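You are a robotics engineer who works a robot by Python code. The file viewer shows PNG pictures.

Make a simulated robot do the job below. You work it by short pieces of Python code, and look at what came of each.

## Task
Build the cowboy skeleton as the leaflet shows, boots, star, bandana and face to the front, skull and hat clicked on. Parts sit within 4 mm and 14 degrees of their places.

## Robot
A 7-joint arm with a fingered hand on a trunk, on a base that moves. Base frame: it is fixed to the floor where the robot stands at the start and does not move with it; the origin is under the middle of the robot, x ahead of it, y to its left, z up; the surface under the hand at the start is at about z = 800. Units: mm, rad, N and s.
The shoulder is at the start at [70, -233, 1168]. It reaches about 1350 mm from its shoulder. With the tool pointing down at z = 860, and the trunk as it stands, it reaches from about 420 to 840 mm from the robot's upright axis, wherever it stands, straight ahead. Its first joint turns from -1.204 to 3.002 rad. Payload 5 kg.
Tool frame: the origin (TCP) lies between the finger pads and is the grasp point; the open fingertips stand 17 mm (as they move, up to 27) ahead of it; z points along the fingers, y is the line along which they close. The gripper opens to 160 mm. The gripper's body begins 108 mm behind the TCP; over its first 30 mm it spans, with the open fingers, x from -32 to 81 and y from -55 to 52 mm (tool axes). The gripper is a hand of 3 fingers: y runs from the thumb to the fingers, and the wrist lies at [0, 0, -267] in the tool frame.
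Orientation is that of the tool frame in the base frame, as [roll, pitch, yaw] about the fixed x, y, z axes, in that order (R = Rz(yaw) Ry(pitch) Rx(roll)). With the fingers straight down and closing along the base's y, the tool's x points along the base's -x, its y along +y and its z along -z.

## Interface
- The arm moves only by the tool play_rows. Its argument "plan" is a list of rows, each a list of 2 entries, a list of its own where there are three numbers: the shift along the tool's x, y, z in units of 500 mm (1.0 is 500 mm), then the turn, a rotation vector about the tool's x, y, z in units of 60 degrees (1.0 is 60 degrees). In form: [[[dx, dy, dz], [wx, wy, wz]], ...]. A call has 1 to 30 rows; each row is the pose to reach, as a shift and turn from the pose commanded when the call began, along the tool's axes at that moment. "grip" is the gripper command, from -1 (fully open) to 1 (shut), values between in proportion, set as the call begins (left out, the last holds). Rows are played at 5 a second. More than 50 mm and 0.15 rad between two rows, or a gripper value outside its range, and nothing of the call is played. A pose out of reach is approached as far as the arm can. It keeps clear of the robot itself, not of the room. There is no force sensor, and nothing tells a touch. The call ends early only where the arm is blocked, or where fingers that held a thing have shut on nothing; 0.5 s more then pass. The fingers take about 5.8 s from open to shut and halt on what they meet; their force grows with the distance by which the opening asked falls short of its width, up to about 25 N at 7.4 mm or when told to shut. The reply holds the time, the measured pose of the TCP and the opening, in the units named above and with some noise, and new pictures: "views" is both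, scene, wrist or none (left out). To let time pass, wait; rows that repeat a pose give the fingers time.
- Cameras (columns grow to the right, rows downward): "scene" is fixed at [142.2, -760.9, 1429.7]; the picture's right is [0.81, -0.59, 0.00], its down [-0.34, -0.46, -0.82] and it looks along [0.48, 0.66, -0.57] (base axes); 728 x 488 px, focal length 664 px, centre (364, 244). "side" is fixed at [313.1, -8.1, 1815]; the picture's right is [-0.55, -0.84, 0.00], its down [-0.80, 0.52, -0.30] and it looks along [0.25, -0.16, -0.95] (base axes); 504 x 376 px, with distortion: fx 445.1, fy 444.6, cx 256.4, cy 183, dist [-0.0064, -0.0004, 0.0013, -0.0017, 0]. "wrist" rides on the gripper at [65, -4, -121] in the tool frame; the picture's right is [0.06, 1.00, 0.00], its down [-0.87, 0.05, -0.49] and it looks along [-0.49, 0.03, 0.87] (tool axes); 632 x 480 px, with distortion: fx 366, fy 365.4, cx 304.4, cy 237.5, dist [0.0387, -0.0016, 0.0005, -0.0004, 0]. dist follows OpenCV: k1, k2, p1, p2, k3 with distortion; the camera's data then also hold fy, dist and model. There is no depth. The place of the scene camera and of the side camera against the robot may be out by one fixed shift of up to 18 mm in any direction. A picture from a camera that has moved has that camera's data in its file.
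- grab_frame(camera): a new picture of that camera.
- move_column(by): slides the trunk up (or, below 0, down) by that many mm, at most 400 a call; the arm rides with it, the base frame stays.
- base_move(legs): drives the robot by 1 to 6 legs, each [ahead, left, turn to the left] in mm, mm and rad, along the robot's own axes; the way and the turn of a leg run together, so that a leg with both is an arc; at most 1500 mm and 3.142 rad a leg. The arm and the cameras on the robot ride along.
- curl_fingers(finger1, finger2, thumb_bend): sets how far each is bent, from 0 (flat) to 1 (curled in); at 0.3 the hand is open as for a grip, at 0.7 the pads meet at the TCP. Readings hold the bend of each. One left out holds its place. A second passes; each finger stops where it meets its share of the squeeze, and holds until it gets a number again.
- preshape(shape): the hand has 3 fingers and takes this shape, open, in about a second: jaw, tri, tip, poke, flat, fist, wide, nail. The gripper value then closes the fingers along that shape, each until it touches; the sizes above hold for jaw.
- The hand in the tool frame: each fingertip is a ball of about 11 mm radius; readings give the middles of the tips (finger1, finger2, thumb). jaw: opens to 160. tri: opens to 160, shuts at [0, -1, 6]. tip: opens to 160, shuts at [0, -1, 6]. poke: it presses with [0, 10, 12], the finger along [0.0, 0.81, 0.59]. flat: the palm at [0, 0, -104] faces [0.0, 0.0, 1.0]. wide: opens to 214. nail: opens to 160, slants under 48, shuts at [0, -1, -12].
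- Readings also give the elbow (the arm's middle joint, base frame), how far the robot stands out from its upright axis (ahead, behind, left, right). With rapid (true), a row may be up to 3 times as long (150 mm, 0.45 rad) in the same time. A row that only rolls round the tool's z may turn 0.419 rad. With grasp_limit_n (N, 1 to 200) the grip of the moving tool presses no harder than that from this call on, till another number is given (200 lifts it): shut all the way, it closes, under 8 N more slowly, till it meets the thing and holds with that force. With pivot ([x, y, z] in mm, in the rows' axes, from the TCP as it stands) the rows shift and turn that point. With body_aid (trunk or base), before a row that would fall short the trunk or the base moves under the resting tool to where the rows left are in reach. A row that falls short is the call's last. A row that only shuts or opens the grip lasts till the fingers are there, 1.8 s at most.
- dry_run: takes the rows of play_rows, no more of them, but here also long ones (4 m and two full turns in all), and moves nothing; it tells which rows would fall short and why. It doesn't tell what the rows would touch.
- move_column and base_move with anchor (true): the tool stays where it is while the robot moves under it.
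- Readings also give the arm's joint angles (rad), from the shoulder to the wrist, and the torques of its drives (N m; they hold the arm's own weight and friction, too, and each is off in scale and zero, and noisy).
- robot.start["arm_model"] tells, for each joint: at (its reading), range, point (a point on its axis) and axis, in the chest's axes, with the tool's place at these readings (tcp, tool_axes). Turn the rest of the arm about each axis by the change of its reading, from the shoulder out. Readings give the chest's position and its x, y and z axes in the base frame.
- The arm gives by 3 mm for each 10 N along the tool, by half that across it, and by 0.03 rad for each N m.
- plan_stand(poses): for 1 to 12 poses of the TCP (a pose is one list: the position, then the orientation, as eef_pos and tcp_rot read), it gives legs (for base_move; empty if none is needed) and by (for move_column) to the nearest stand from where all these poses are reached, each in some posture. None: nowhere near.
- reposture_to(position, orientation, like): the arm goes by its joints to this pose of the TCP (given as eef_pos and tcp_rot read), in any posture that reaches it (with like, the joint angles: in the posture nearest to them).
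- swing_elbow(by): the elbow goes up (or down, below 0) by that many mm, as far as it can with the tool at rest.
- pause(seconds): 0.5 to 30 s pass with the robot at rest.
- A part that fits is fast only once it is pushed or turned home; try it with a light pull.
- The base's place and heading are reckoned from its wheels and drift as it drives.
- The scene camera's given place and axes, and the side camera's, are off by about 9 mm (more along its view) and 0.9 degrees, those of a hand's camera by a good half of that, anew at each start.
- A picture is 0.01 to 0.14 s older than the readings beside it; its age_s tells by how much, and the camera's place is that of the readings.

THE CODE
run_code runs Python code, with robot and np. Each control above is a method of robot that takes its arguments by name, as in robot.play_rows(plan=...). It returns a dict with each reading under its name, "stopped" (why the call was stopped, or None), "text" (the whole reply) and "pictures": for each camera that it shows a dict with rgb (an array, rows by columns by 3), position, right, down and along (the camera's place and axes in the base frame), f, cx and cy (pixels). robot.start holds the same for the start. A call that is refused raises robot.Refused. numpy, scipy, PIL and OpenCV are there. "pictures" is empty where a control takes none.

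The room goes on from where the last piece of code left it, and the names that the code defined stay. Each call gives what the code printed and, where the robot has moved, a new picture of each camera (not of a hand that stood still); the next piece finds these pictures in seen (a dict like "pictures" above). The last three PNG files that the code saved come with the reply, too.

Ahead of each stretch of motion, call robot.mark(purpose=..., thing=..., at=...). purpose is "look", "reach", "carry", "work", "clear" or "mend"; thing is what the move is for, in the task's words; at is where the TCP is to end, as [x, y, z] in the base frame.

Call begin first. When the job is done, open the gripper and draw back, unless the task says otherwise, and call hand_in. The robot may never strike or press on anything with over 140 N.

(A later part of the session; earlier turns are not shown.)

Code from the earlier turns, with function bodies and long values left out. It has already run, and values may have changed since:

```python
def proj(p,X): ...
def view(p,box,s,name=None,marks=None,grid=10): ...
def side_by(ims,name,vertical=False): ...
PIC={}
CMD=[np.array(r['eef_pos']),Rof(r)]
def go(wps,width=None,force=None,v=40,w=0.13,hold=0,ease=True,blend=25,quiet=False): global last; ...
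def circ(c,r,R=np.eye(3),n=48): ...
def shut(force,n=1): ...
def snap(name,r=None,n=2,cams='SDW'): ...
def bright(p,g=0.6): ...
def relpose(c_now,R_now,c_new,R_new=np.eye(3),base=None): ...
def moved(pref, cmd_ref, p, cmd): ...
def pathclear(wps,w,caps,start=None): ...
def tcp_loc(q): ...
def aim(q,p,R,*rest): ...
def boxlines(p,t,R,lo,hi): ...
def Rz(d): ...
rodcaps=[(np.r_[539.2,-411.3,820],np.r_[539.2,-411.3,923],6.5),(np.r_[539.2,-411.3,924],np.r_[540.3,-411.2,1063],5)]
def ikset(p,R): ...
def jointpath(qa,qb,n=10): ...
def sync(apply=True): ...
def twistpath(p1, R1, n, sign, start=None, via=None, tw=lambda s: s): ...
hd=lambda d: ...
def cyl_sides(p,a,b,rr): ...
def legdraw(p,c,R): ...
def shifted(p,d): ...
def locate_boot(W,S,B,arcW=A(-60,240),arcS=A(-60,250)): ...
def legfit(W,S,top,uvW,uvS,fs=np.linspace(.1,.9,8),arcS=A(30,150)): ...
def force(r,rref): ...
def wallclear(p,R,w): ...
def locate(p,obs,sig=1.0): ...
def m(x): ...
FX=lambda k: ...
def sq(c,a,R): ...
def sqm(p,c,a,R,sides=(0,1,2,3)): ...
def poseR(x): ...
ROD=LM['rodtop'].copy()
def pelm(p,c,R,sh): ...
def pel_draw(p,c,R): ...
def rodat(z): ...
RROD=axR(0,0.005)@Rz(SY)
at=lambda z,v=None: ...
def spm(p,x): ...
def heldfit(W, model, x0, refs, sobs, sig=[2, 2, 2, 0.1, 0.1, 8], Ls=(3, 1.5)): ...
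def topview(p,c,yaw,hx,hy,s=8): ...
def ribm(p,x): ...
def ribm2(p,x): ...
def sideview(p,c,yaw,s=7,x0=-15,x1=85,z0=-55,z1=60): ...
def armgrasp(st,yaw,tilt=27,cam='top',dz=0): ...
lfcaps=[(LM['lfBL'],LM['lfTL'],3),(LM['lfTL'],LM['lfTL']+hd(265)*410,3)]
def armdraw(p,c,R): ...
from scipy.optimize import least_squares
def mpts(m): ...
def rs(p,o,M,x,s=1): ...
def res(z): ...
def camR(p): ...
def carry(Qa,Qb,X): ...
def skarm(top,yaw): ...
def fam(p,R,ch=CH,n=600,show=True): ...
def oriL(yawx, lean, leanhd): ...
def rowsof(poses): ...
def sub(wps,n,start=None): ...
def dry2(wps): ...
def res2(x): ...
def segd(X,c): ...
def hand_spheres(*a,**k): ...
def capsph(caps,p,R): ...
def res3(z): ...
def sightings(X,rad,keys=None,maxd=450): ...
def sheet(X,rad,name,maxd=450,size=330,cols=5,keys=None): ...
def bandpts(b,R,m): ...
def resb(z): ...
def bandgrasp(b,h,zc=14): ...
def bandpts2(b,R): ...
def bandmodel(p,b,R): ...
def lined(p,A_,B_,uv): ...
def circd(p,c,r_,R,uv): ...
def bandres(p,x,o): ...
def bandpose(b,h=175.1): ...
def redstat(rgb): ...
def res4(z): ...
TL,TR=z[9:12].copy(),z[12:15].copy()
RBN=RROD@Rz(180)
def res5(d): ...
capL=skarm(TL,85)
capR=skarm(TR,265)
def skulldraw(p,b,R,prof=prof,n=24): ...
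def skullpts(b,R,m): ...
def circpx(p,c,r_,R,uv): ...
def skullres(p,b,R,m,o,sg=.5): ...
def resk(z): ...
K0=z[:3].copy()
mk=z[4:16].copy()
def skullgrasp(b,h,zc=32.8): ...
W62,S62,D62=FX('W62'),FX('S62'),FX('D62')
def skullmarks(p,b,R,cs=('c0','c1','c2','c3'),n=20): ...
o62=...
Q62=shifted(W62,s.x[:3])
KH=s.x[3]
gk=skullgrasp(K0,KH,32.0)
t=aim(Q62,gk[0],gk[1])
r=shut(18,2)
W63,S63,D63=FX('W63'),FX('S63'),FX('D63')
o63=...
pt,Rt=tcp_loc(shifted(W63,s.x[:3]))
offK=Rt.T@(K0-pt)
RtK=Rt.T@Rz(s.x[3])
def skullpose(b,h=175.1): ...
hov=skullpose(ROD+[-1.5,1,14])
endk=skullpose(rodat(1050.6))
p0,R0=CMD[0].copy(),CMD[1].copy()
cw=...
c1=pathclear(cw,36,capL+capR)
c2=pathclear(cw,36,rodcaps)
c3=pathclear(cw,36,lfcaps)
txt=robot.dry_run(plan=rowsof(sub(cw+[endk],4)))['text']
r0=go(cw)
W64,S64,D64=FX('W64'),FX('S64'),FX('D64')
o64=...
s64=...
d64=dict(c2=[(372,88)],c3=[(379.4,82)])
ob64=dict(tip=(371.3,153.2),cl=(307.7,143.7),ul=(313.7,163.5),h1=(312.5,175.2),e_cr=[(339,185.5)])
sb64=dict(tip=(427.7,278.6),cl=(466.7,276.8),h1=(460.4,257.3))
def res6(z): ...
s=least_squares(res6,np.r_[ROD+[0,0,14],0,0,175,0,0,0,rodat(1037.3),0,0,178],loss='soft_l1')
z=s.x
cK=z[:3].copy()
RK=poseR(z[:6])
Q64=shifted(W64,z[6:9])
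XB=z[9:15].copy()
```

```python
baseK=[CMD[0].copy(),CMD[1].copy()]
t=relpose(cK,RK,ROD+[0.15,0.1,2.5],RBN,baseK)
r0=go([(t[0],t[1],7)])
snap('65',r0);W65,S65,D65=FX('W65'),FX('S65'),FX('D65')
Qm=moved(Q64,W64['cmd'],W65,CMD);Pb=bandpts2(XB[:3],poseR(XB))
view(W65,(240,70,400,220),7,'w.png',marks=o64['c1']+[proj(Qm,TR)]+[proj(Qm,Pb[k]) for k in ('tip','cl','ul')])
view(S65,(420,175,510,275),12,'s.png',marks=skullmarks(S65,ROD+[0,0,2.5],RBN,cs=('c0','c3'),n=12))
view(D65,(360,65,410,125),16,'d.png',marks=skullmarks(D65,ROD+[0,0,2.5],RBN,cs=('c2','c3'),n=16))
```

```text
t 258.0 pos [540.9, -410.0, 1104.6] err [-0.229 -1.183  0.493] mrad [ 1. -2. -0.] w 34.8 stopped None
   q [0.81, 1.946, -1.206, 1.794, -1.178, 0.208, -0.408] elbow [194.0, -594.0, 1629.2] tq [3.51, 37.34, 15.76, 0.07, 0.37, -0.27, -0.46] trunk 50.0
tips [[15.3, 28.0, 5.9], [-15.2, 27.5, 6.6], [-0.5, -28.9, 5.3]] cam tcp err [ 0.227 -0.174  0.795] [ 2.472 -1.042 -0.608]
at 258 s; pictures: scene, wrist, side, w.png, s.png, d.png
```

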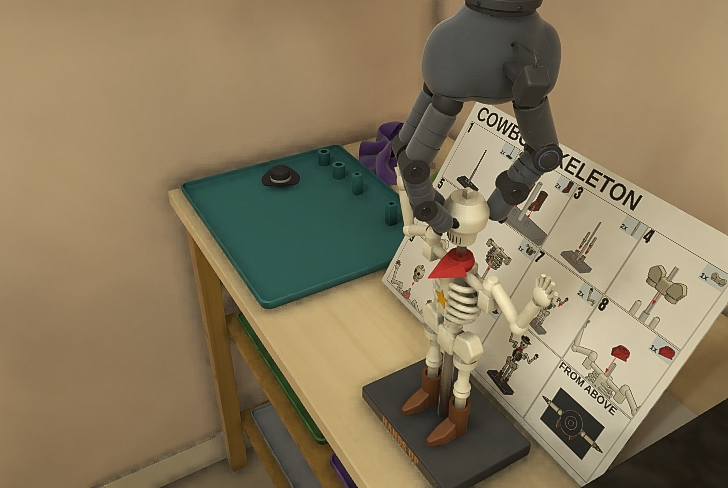

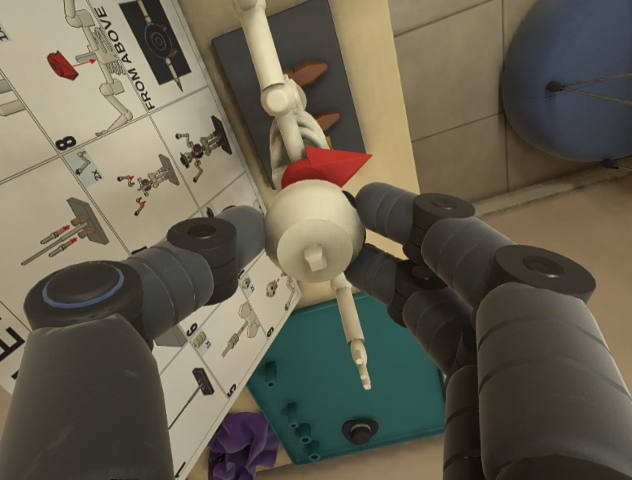

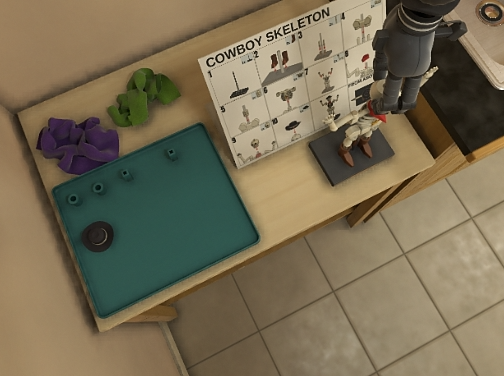

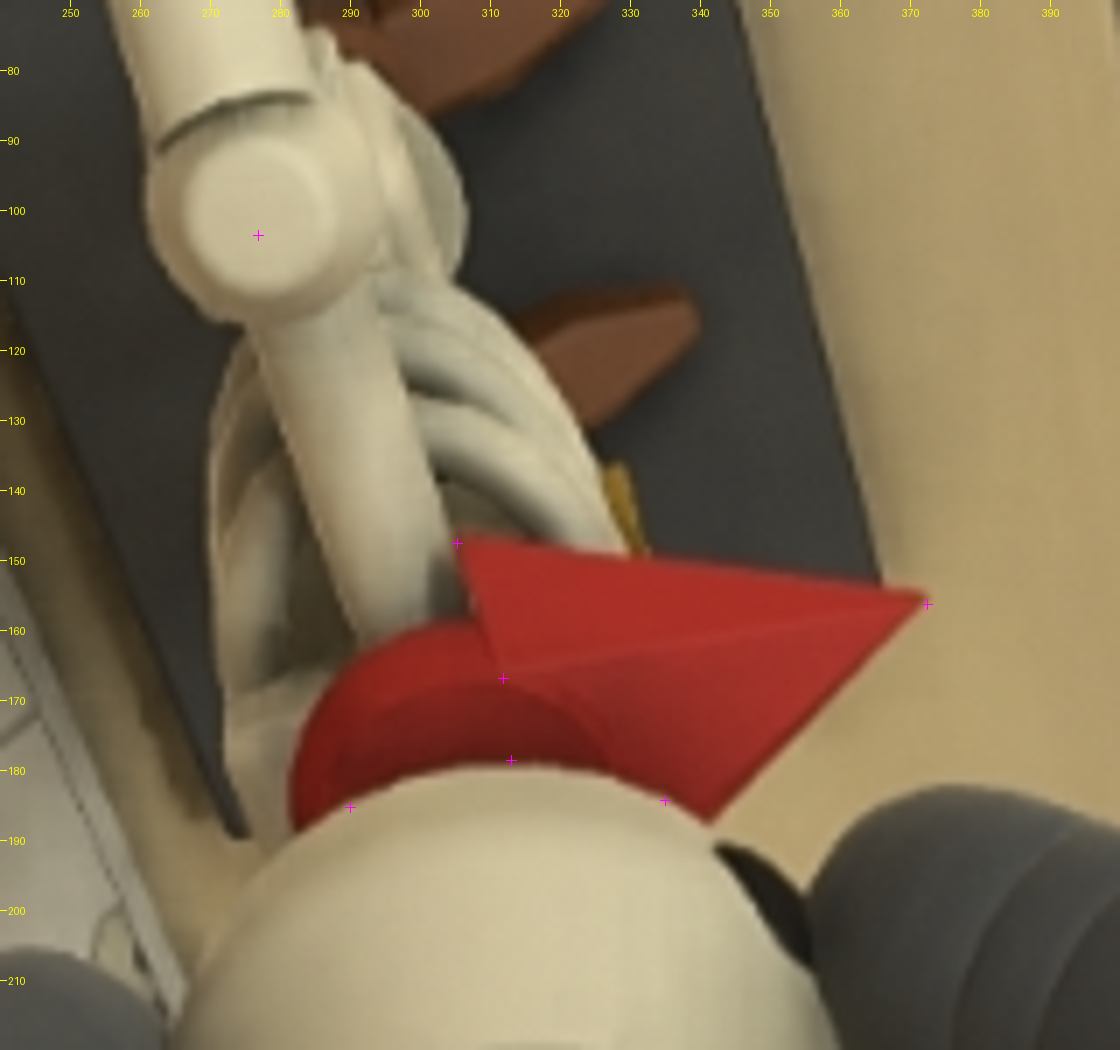

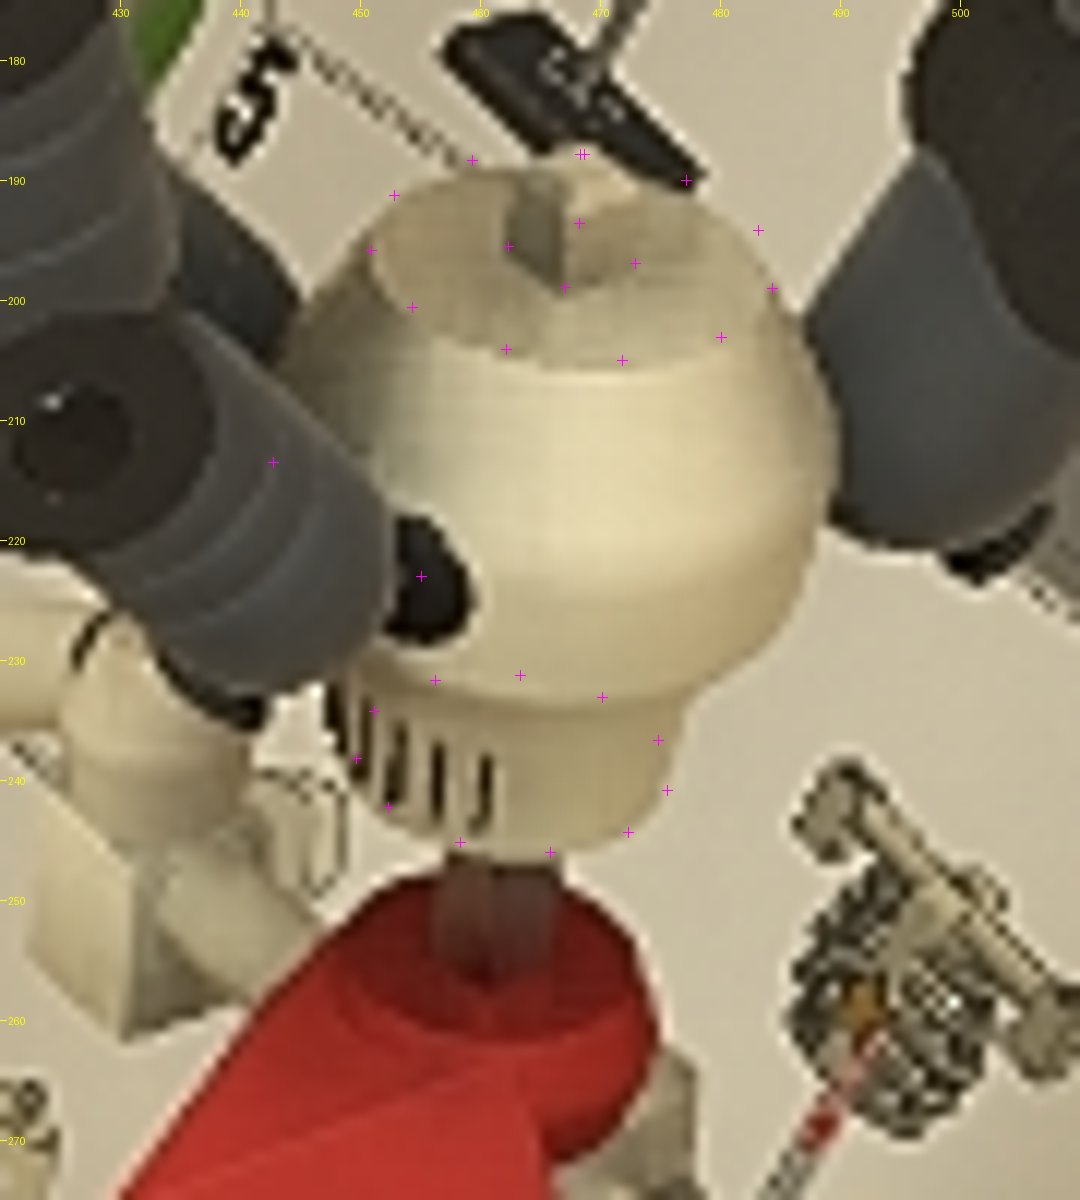

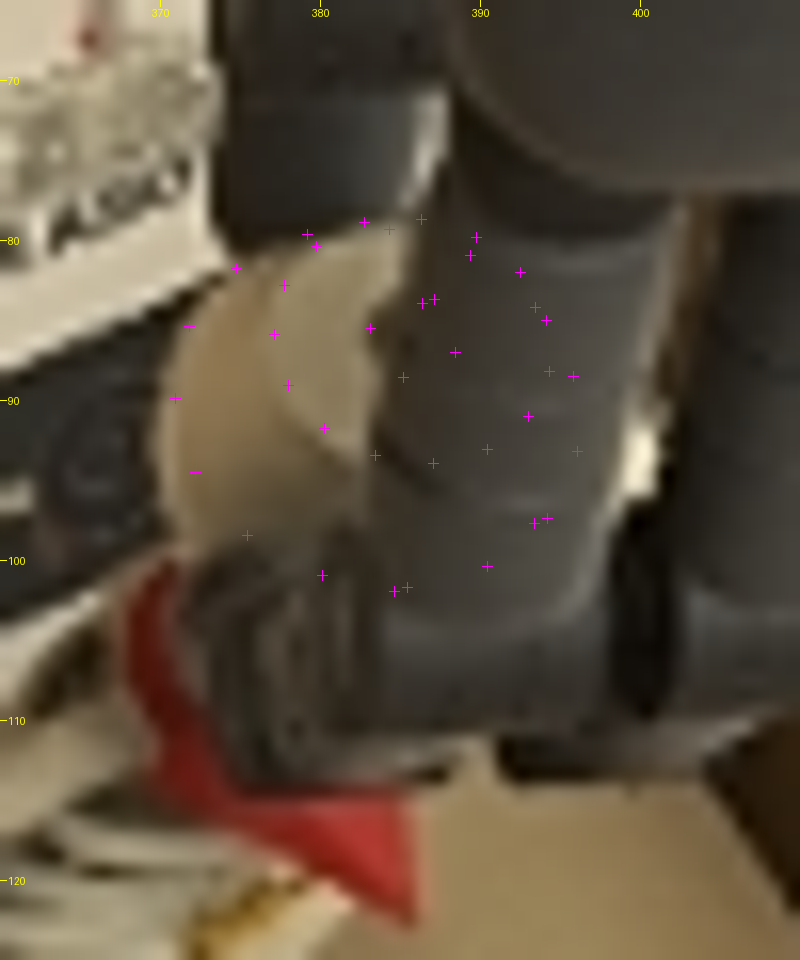

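```python
def atK(z_,v=3): 
    t=relpose(cK,RK,rodat(z_)+[0.2,0.0,0],RBN,baseK);return (t[0],t[1],v)
r1=go([atK(1056,3)]);print(force(r1,r0))
snap('66',r1);W66,S66,D66=FX('W66'),FX('S66'),FX('D66')
Qm=moved(Q64,W64['cmd'],W66,CMD)
view(W66,(240,70,400,300),5,'w.png',marks=o64['c1']+o64['c3']+[proj(Qm,TR)]+[proj(Qm,Pb[k]) for k in ('tip','cl','ul')])
view(S66,(420,185,510,285),12,'s.png',marks=skullmarks(S66,rodat(1056),RBN,cs=('c0','c3'),n=12))
```

```text
t 259.7 pos [543.2, -410.1, 1090.8] err [ 2.086 -1.186 -0.307] mrad [ 1. -2. -0.] w 34.7 stopped None
   q [0.803, 1.934, -1.225, 1.787, -1.155, 0.199, -0.408] elbow [197.9, -590.6, 1625.7] tq [3.58, 36.12, 15.93, 0.41, 0.96, -0.05, -0.41] trunk 50.0
[-0.744 -1.59   1.257]
tips [[15.5, 27.0, 5.7], [-14.8, 25.7, 5.6], [-0.5, -28.9, 5.3]] cam tcp err [ 1.369 -1.202 -1.871] [ 0.759 -2.397  3.172]
at 260 s; pictures: scene, wrist, side, w.png, s.png
```

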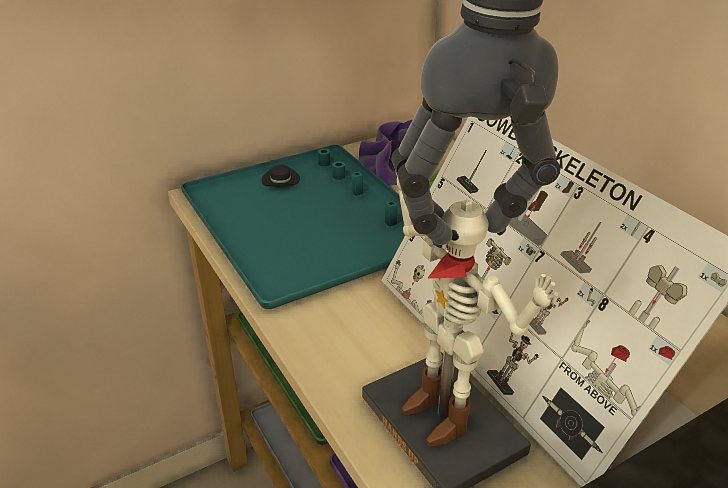

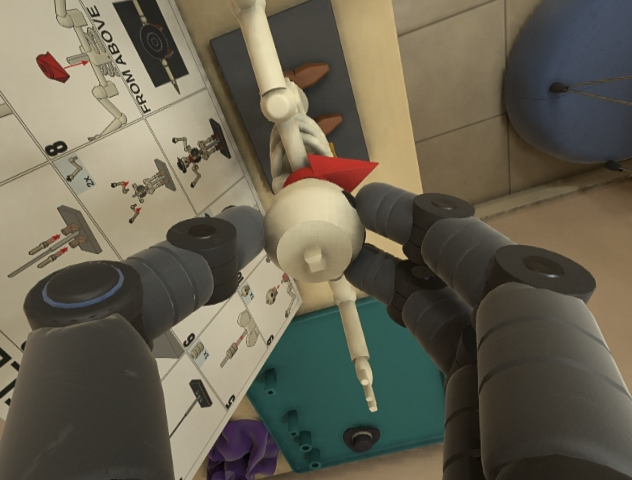

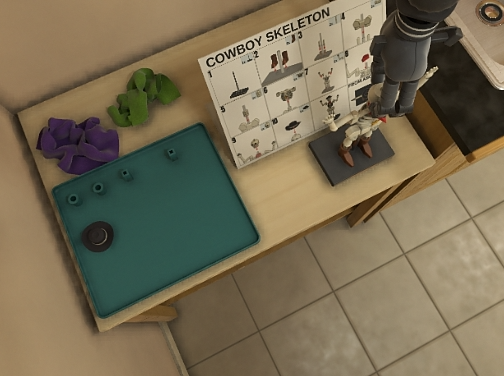

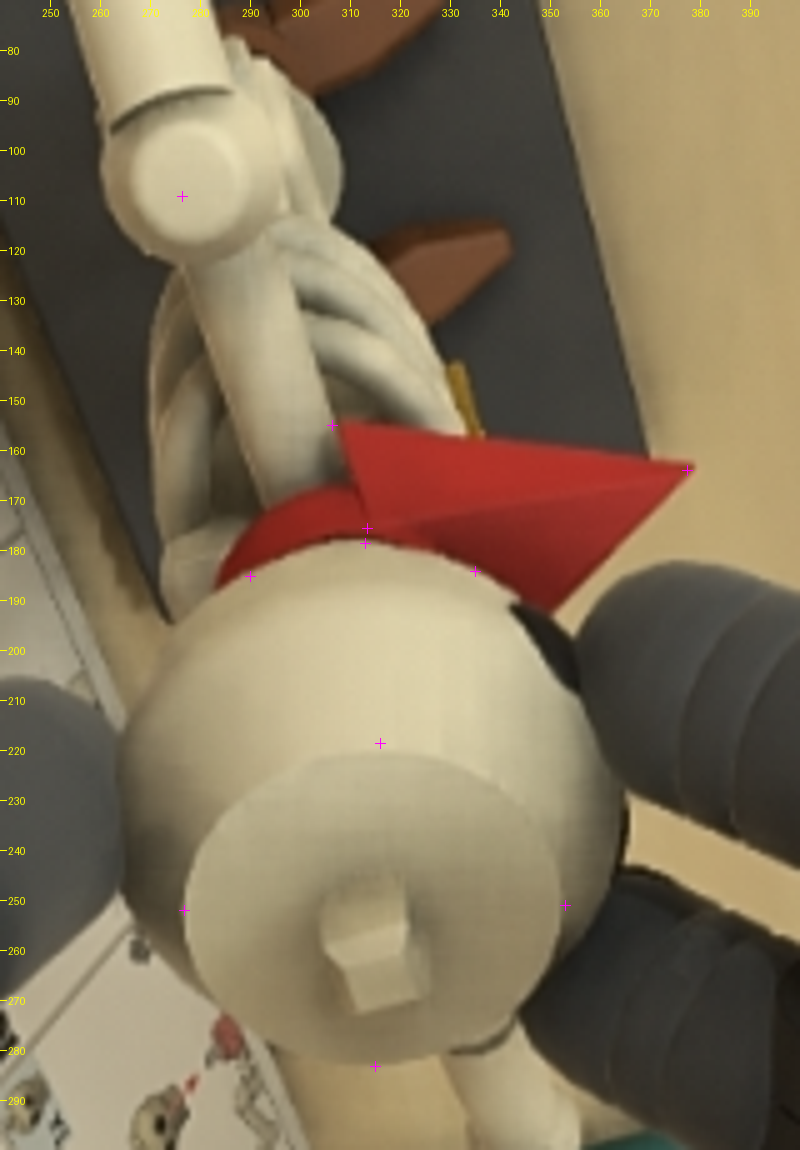

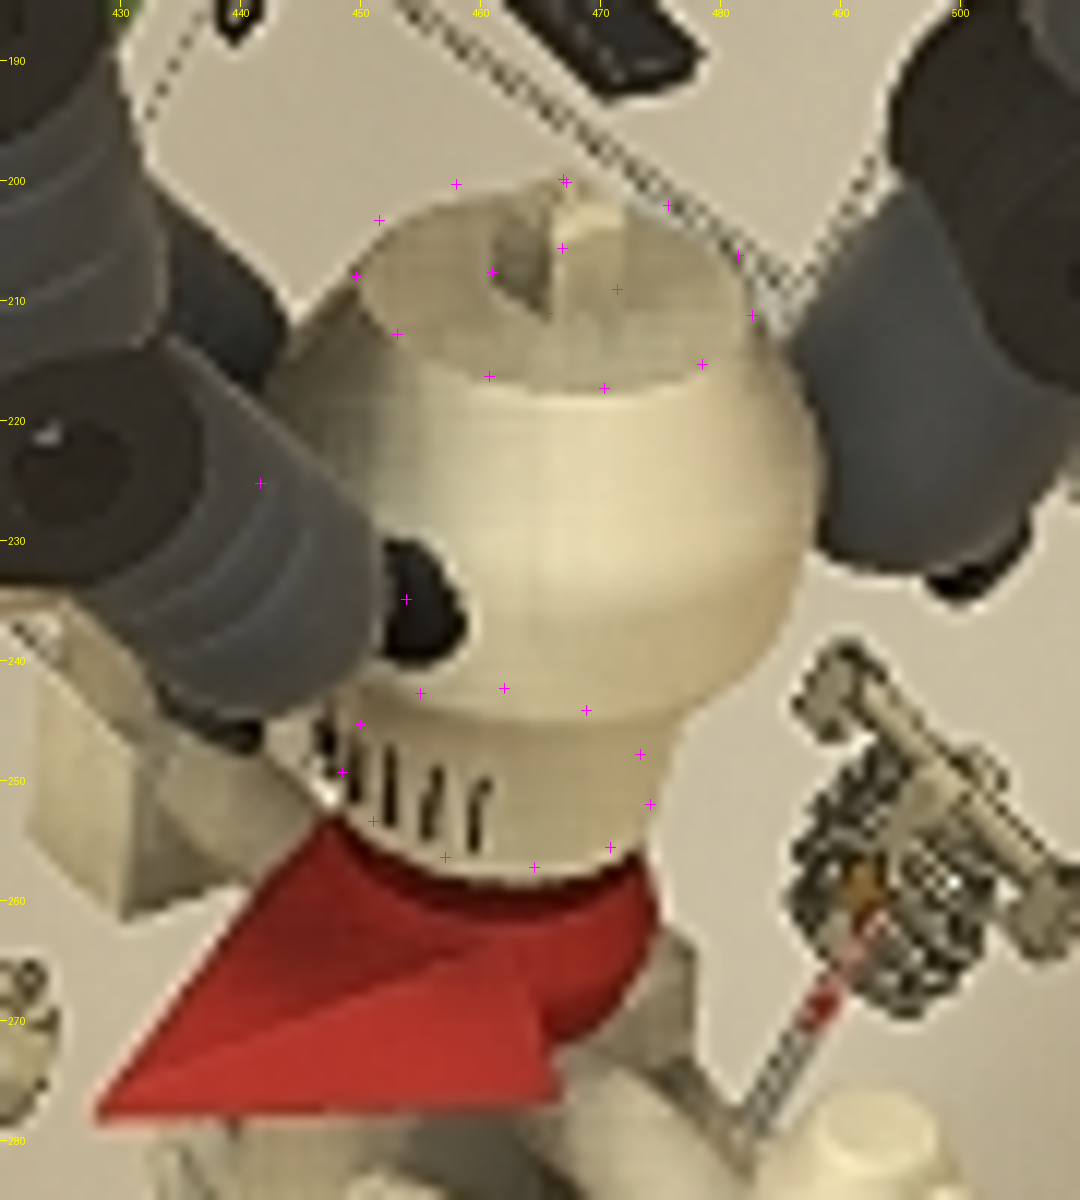

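```python
tp=atK(1046,2.5)
robot.mark(purpose='work',thing='skull',at=[float(v) for v in atK(1050.6)[0]])
r2=go([tp]);print(force(r2,r1),force(r2,r0))
snap('67',r2);W67,S67,D67=FX('W67'),FX('S67'),FX('D67')
Qm=moved(Q64,W64['cmd'],W67,CMD)
view(W67,(240,70,400,300),5,'w.png',marks=o64['c1']+o64['c3']+[proj(Qm,TR)]+[proj(Qm,Pb[k]) for k in ('tip','cl','ul')])
view(S67,(420,185,510,285),12,'s.png',marks=skullmarks(S67,rodat(1050.5),RBN,cs=('c0','c3'),n=12))
```

```text
t 261.3 pos [542.1, -409.7, 1086.5] err [ 1.047 -0.788  5.393] mrad [-3. -7.  2.] w 36.3 stopped None
   q [0.799, 1.932, -1.234, 1.785, -1.141, 0.192, -0.407] elbow [196.0, -590.1, 1621.5] tq [0.96, 28.47, 12.17, 2.0, 1.86, 0.48, -0.46] trunk 50.0
[-0.516 -3.152 12.331] [-1.264 -4.733 13.603]
tips [[14.8, 28.4, 5.7], [-14.6, 26.5, 5.0], [-0.1, -29.7, 4.2]] cam tcp err [ 0.73  -2.475  4.55 ] [-1.853 -5.995  0.55 ]
at 261 s; pictures: scene, wrist, side, w.png, s.png
```

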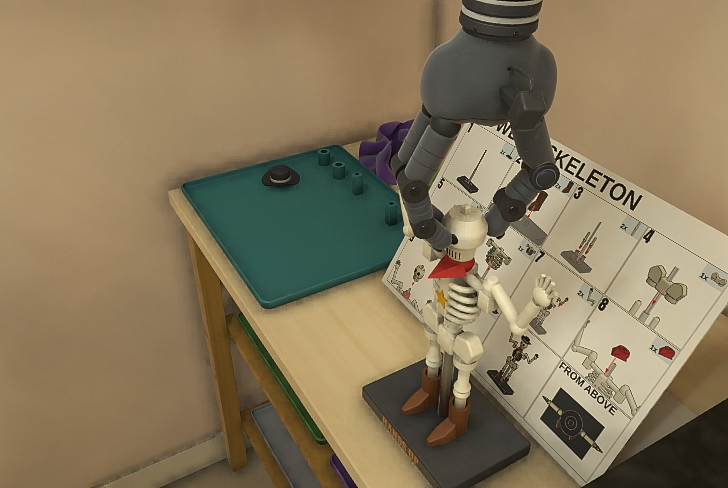

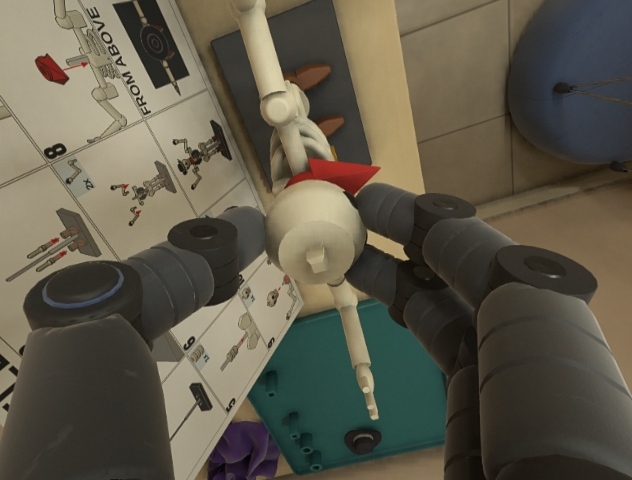

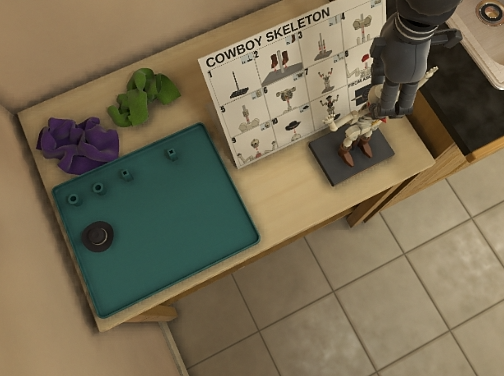

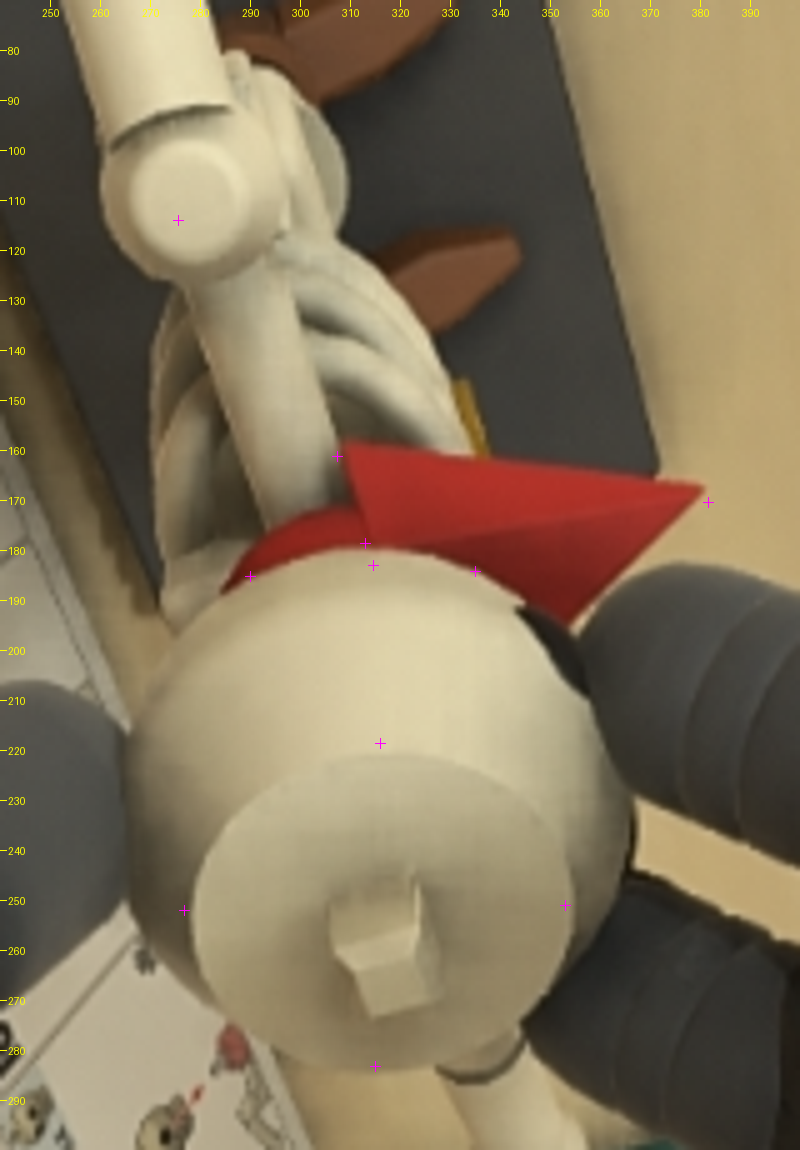

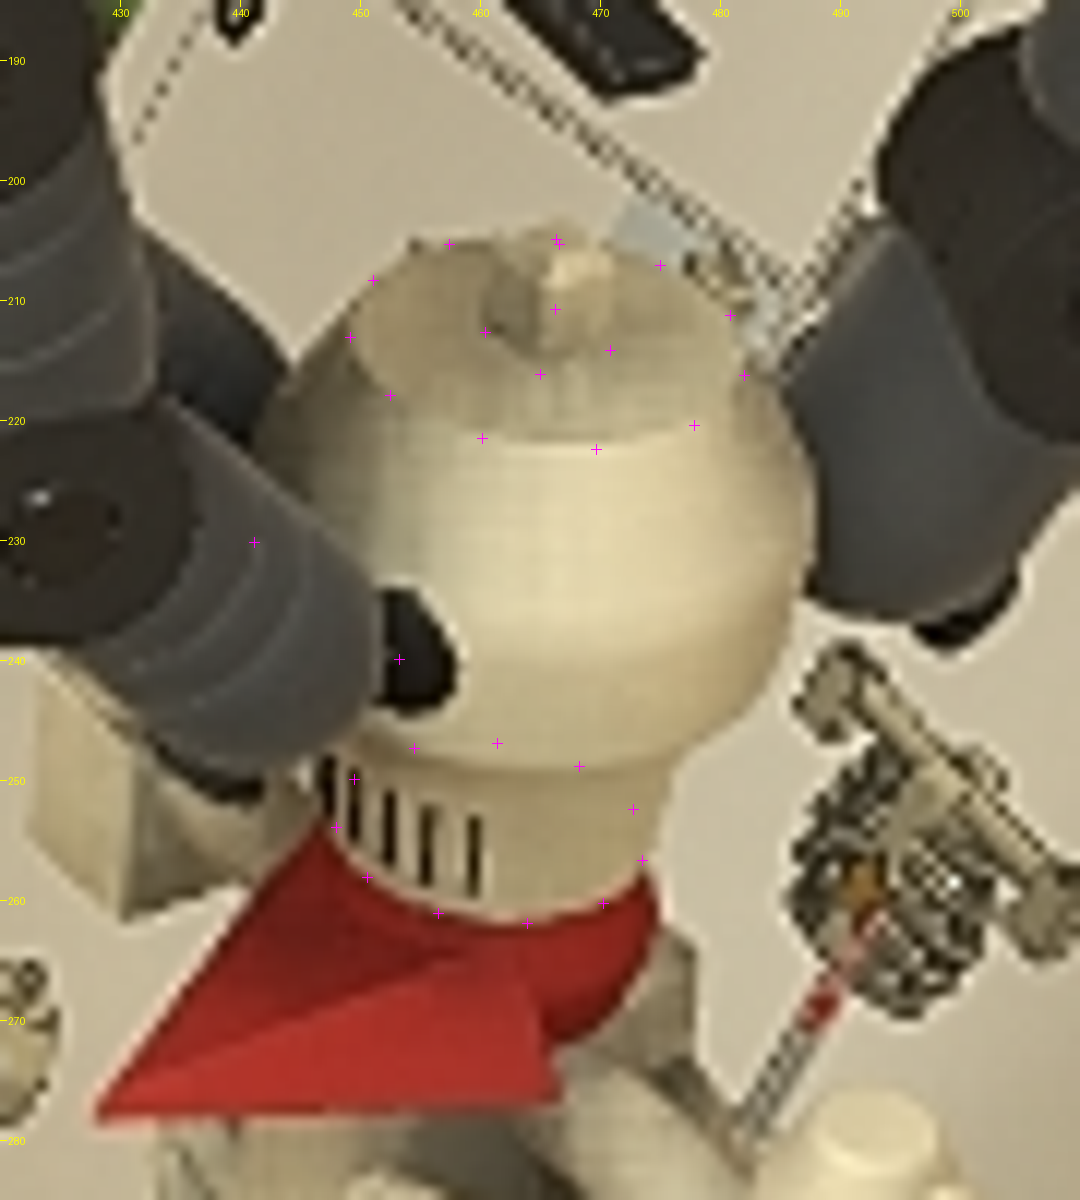

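```python
import cv2
def shiftpx(pa,pb,box):
    x0,y0,x1,y1=box;g=lambda p:cv2.GaussianBlur(np.asarray(p['rgb'],np.float32).mean(2),(0,0),.7)
    A_,B_=g(pa),g(pb);T=A_[y0:y1,x0:x1];T=(T-T.mean())/T.std()
    def f(d):
        P=cv2.warpAffine(B_,np.float32([[1,0,x0+d[0]],[0,1,y0+d[1]]]),(x1-x0,y1-y0),flags=cv2.INTER_CUBIC|cv2.WARP_INVERSE_MAP);P=(P-P.mean())/P.std();return float(((P-T)**2).mean())
    best=min(((f((a,b)),a,b) for a in np.arange(-3,3.1,.5) for b in np.arange(-5,5.1,.5)))
    best=min(((f((best[1]+a,best[2]+b)),best[1]+a,best[2]+b) for a in np.arange(-.5,.51,.0625) for b in np.arange(-.5,.51,.0625)))
    return np.round(best[1:],2),round(best[0],3)
r3=go([atK(1053.6,2.5)]);print(force(r3,r1),force(r3,r0))
snap('68',r3);W68,S68,D68=FX('W68'),FX('S68'),FX('D68')
for n,b in dict(teeth=(450,249,463,260),eye=(453,231,462,247),peg=(458,206,472,217),band=(425,266,450,281),star=(433,287,450,311),plate=(355,378,385,402),hand=(520,160,560,190)).items(): print(n,shiftpx(S67,S68,b))
view(S68,(420,185,510,285),12,'s.png',marks=skullmarks(S68,rodat(1050.5),RBN,cs=('c0','c3'),n=12))
```

```text
t 262.7 pos [542.8, -410.4, 1087.6] err [ 1.701 -1.486 -1.107] mrad [-4. -5.  2.] w 35.9 stopped None
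   q [0.799, 1.934, -1.229, 1.791, -1.147, 0.192, -0.403] elbow [195.4, -591.9, 1629.0] tq [6.27, 36.13, 19.08, 0.46, 1.96, 0.44, -0.51] trunk 50.0
[-1.187 -3.032 -4.481] [-1.927 -4.617 -3.213]
tips [[14.8, 28.4, 5.7], [-15.7, 26.9, 4.9], [-0.1, -29.7, 4.2]] cam tcp err [ 1.98  -1.891 -1.297] [-1.146 -6.826  0.564]
teeth (array([0., 0.]), 0.003)
eye (array([ 0.  , -0.06]), 0.001)
peg (array([ 0.06, -0.06]), 0.007)
band (array([0., 0.]), 0.0)
star (array([0., 0.]), 0.001)
plate (array([0., 0.]), 0.0)
hand (array([ 0.  , -0.75]), 0.036)
at 263 s; pictures: scene, wrist, side, s.png
```

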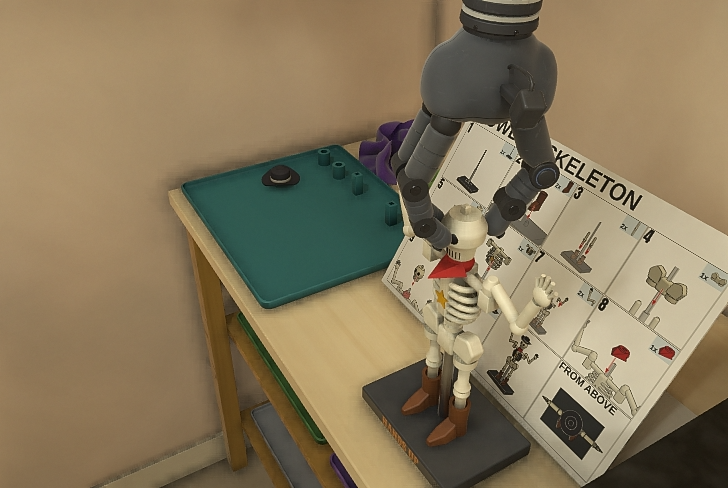

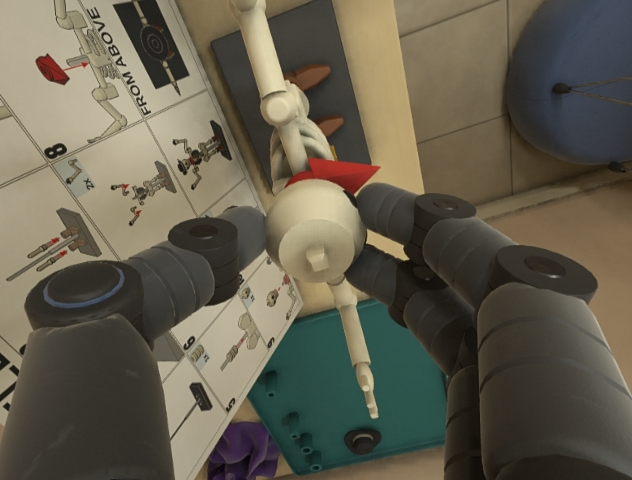

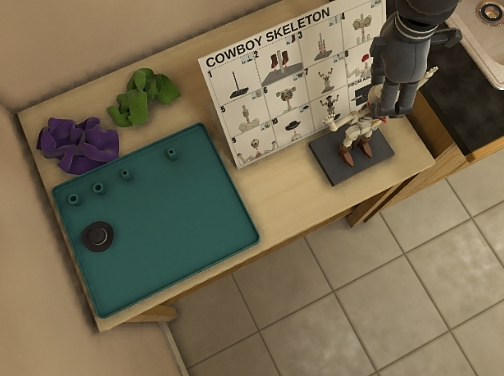

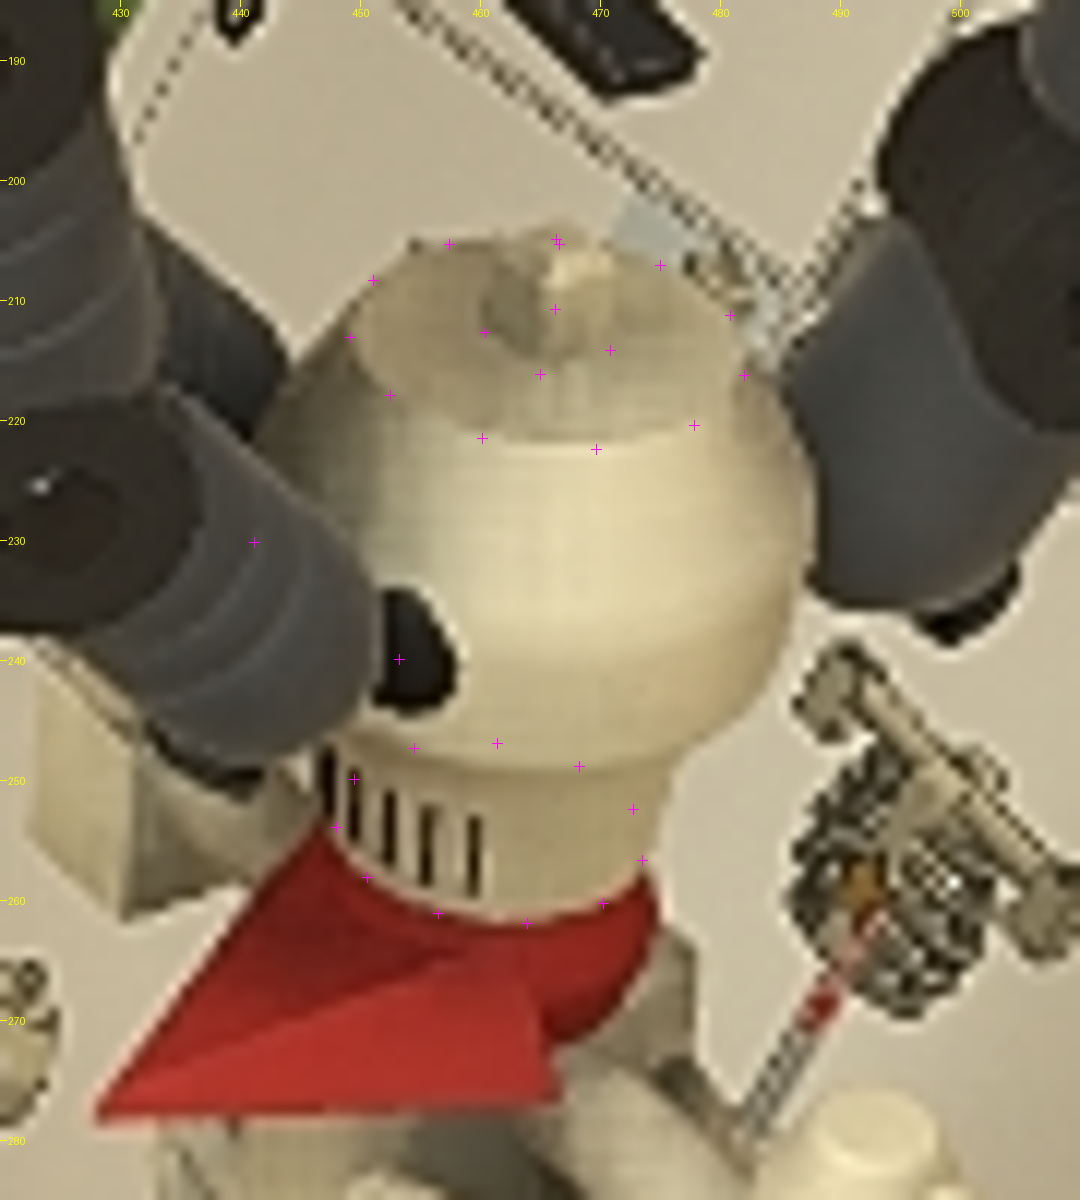

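```python
for a,b in [('61','60'),('47','46'),('53','52'),('56','54')]:
    ra,rb=PIC['W'+a]['rd'],PIC['W'+b]['rd']
    print(a,force(ra,rb),np.array(ra['eef_pos'])-PIC['W'+a]['cmd'][0],np.array(rb['eef_pos'])-PIC['W'+b]['cmd'][0])
print('hand px/mm',shiftpx(S66,S67,(520,160,560,190)),shiftpx(S66,S68,(520,160,560,190)),proj(S66,np.array([595,-440,1125.]))-proj(S66,np.array([595,-440,1126.])))
print(sheet(np.array([679,200,815.]),52,'w.png',maxd=430))
```

```text
61 [-0.521 -0.4    0.55 ] [ 2.112 -0.962 -0.406] [ 1.312 -0.062  1.694]
47 [ 0.343  0.441 -0.678] [ 0.621 -0.391  1.445] [ 0.221 -0.391  0.745]
53 [-0.497  1.122  2.319] [1.385 0.285 0.615] [2.785 0.285 0.315]
56 [ 0.011 -0.221  0.373] [-0.758 -1.522 -0.066] [ 0.129 -1.493  0.588]
hand px/mm (array([-0.69,  4.38]), 0.27) (array([-0.69,  3.5 ]), 0.189) [-0.171  0.955]
5
at 263 s; pictures: w.png
```

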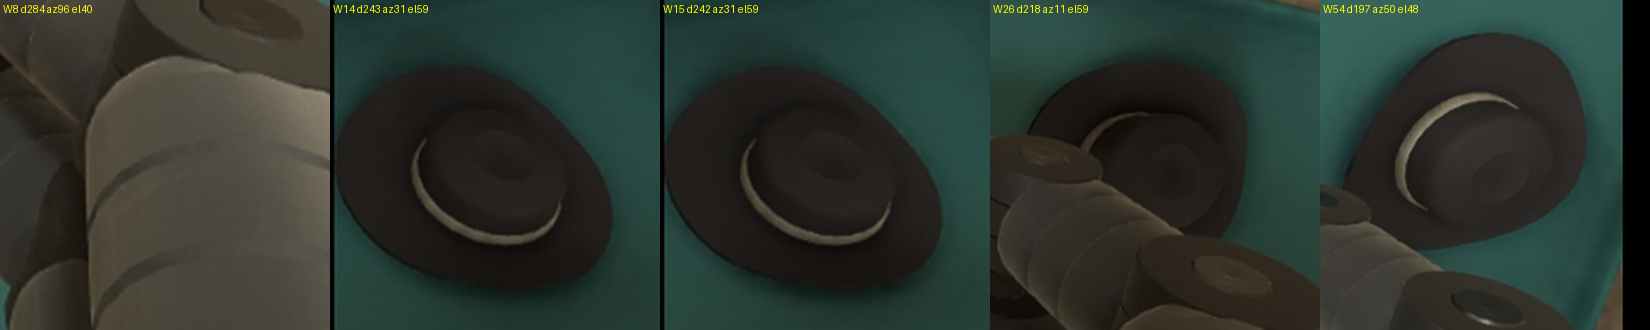

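```python
H0=np.array([679,200,803.5])
ims=[]
for k,h in [('W14',80),('W54',90),('W56',90),('W26',80)]:
    p=FX(k);u=proj(p,H0+[0,0,8]);sc=5 if h<=80 else 4
    ims.append(view(bright(p,.55),(max(0,int(u[0]-h-8)),int(u[1]-h),min(632,int(u[0]+h)),int(u[1]+h)),5))
side_by(ims[:2],'w.png');side_by(ims[2:],'s.png')
a=view(bright(S68,.6),(255,155,307,197),16);b=view(bright(D68,.6),(76,215,120,257),16);side_by([a,b],'d.png')
```

```text
at 263 s; pictures: w.png, s.png, d.png
```

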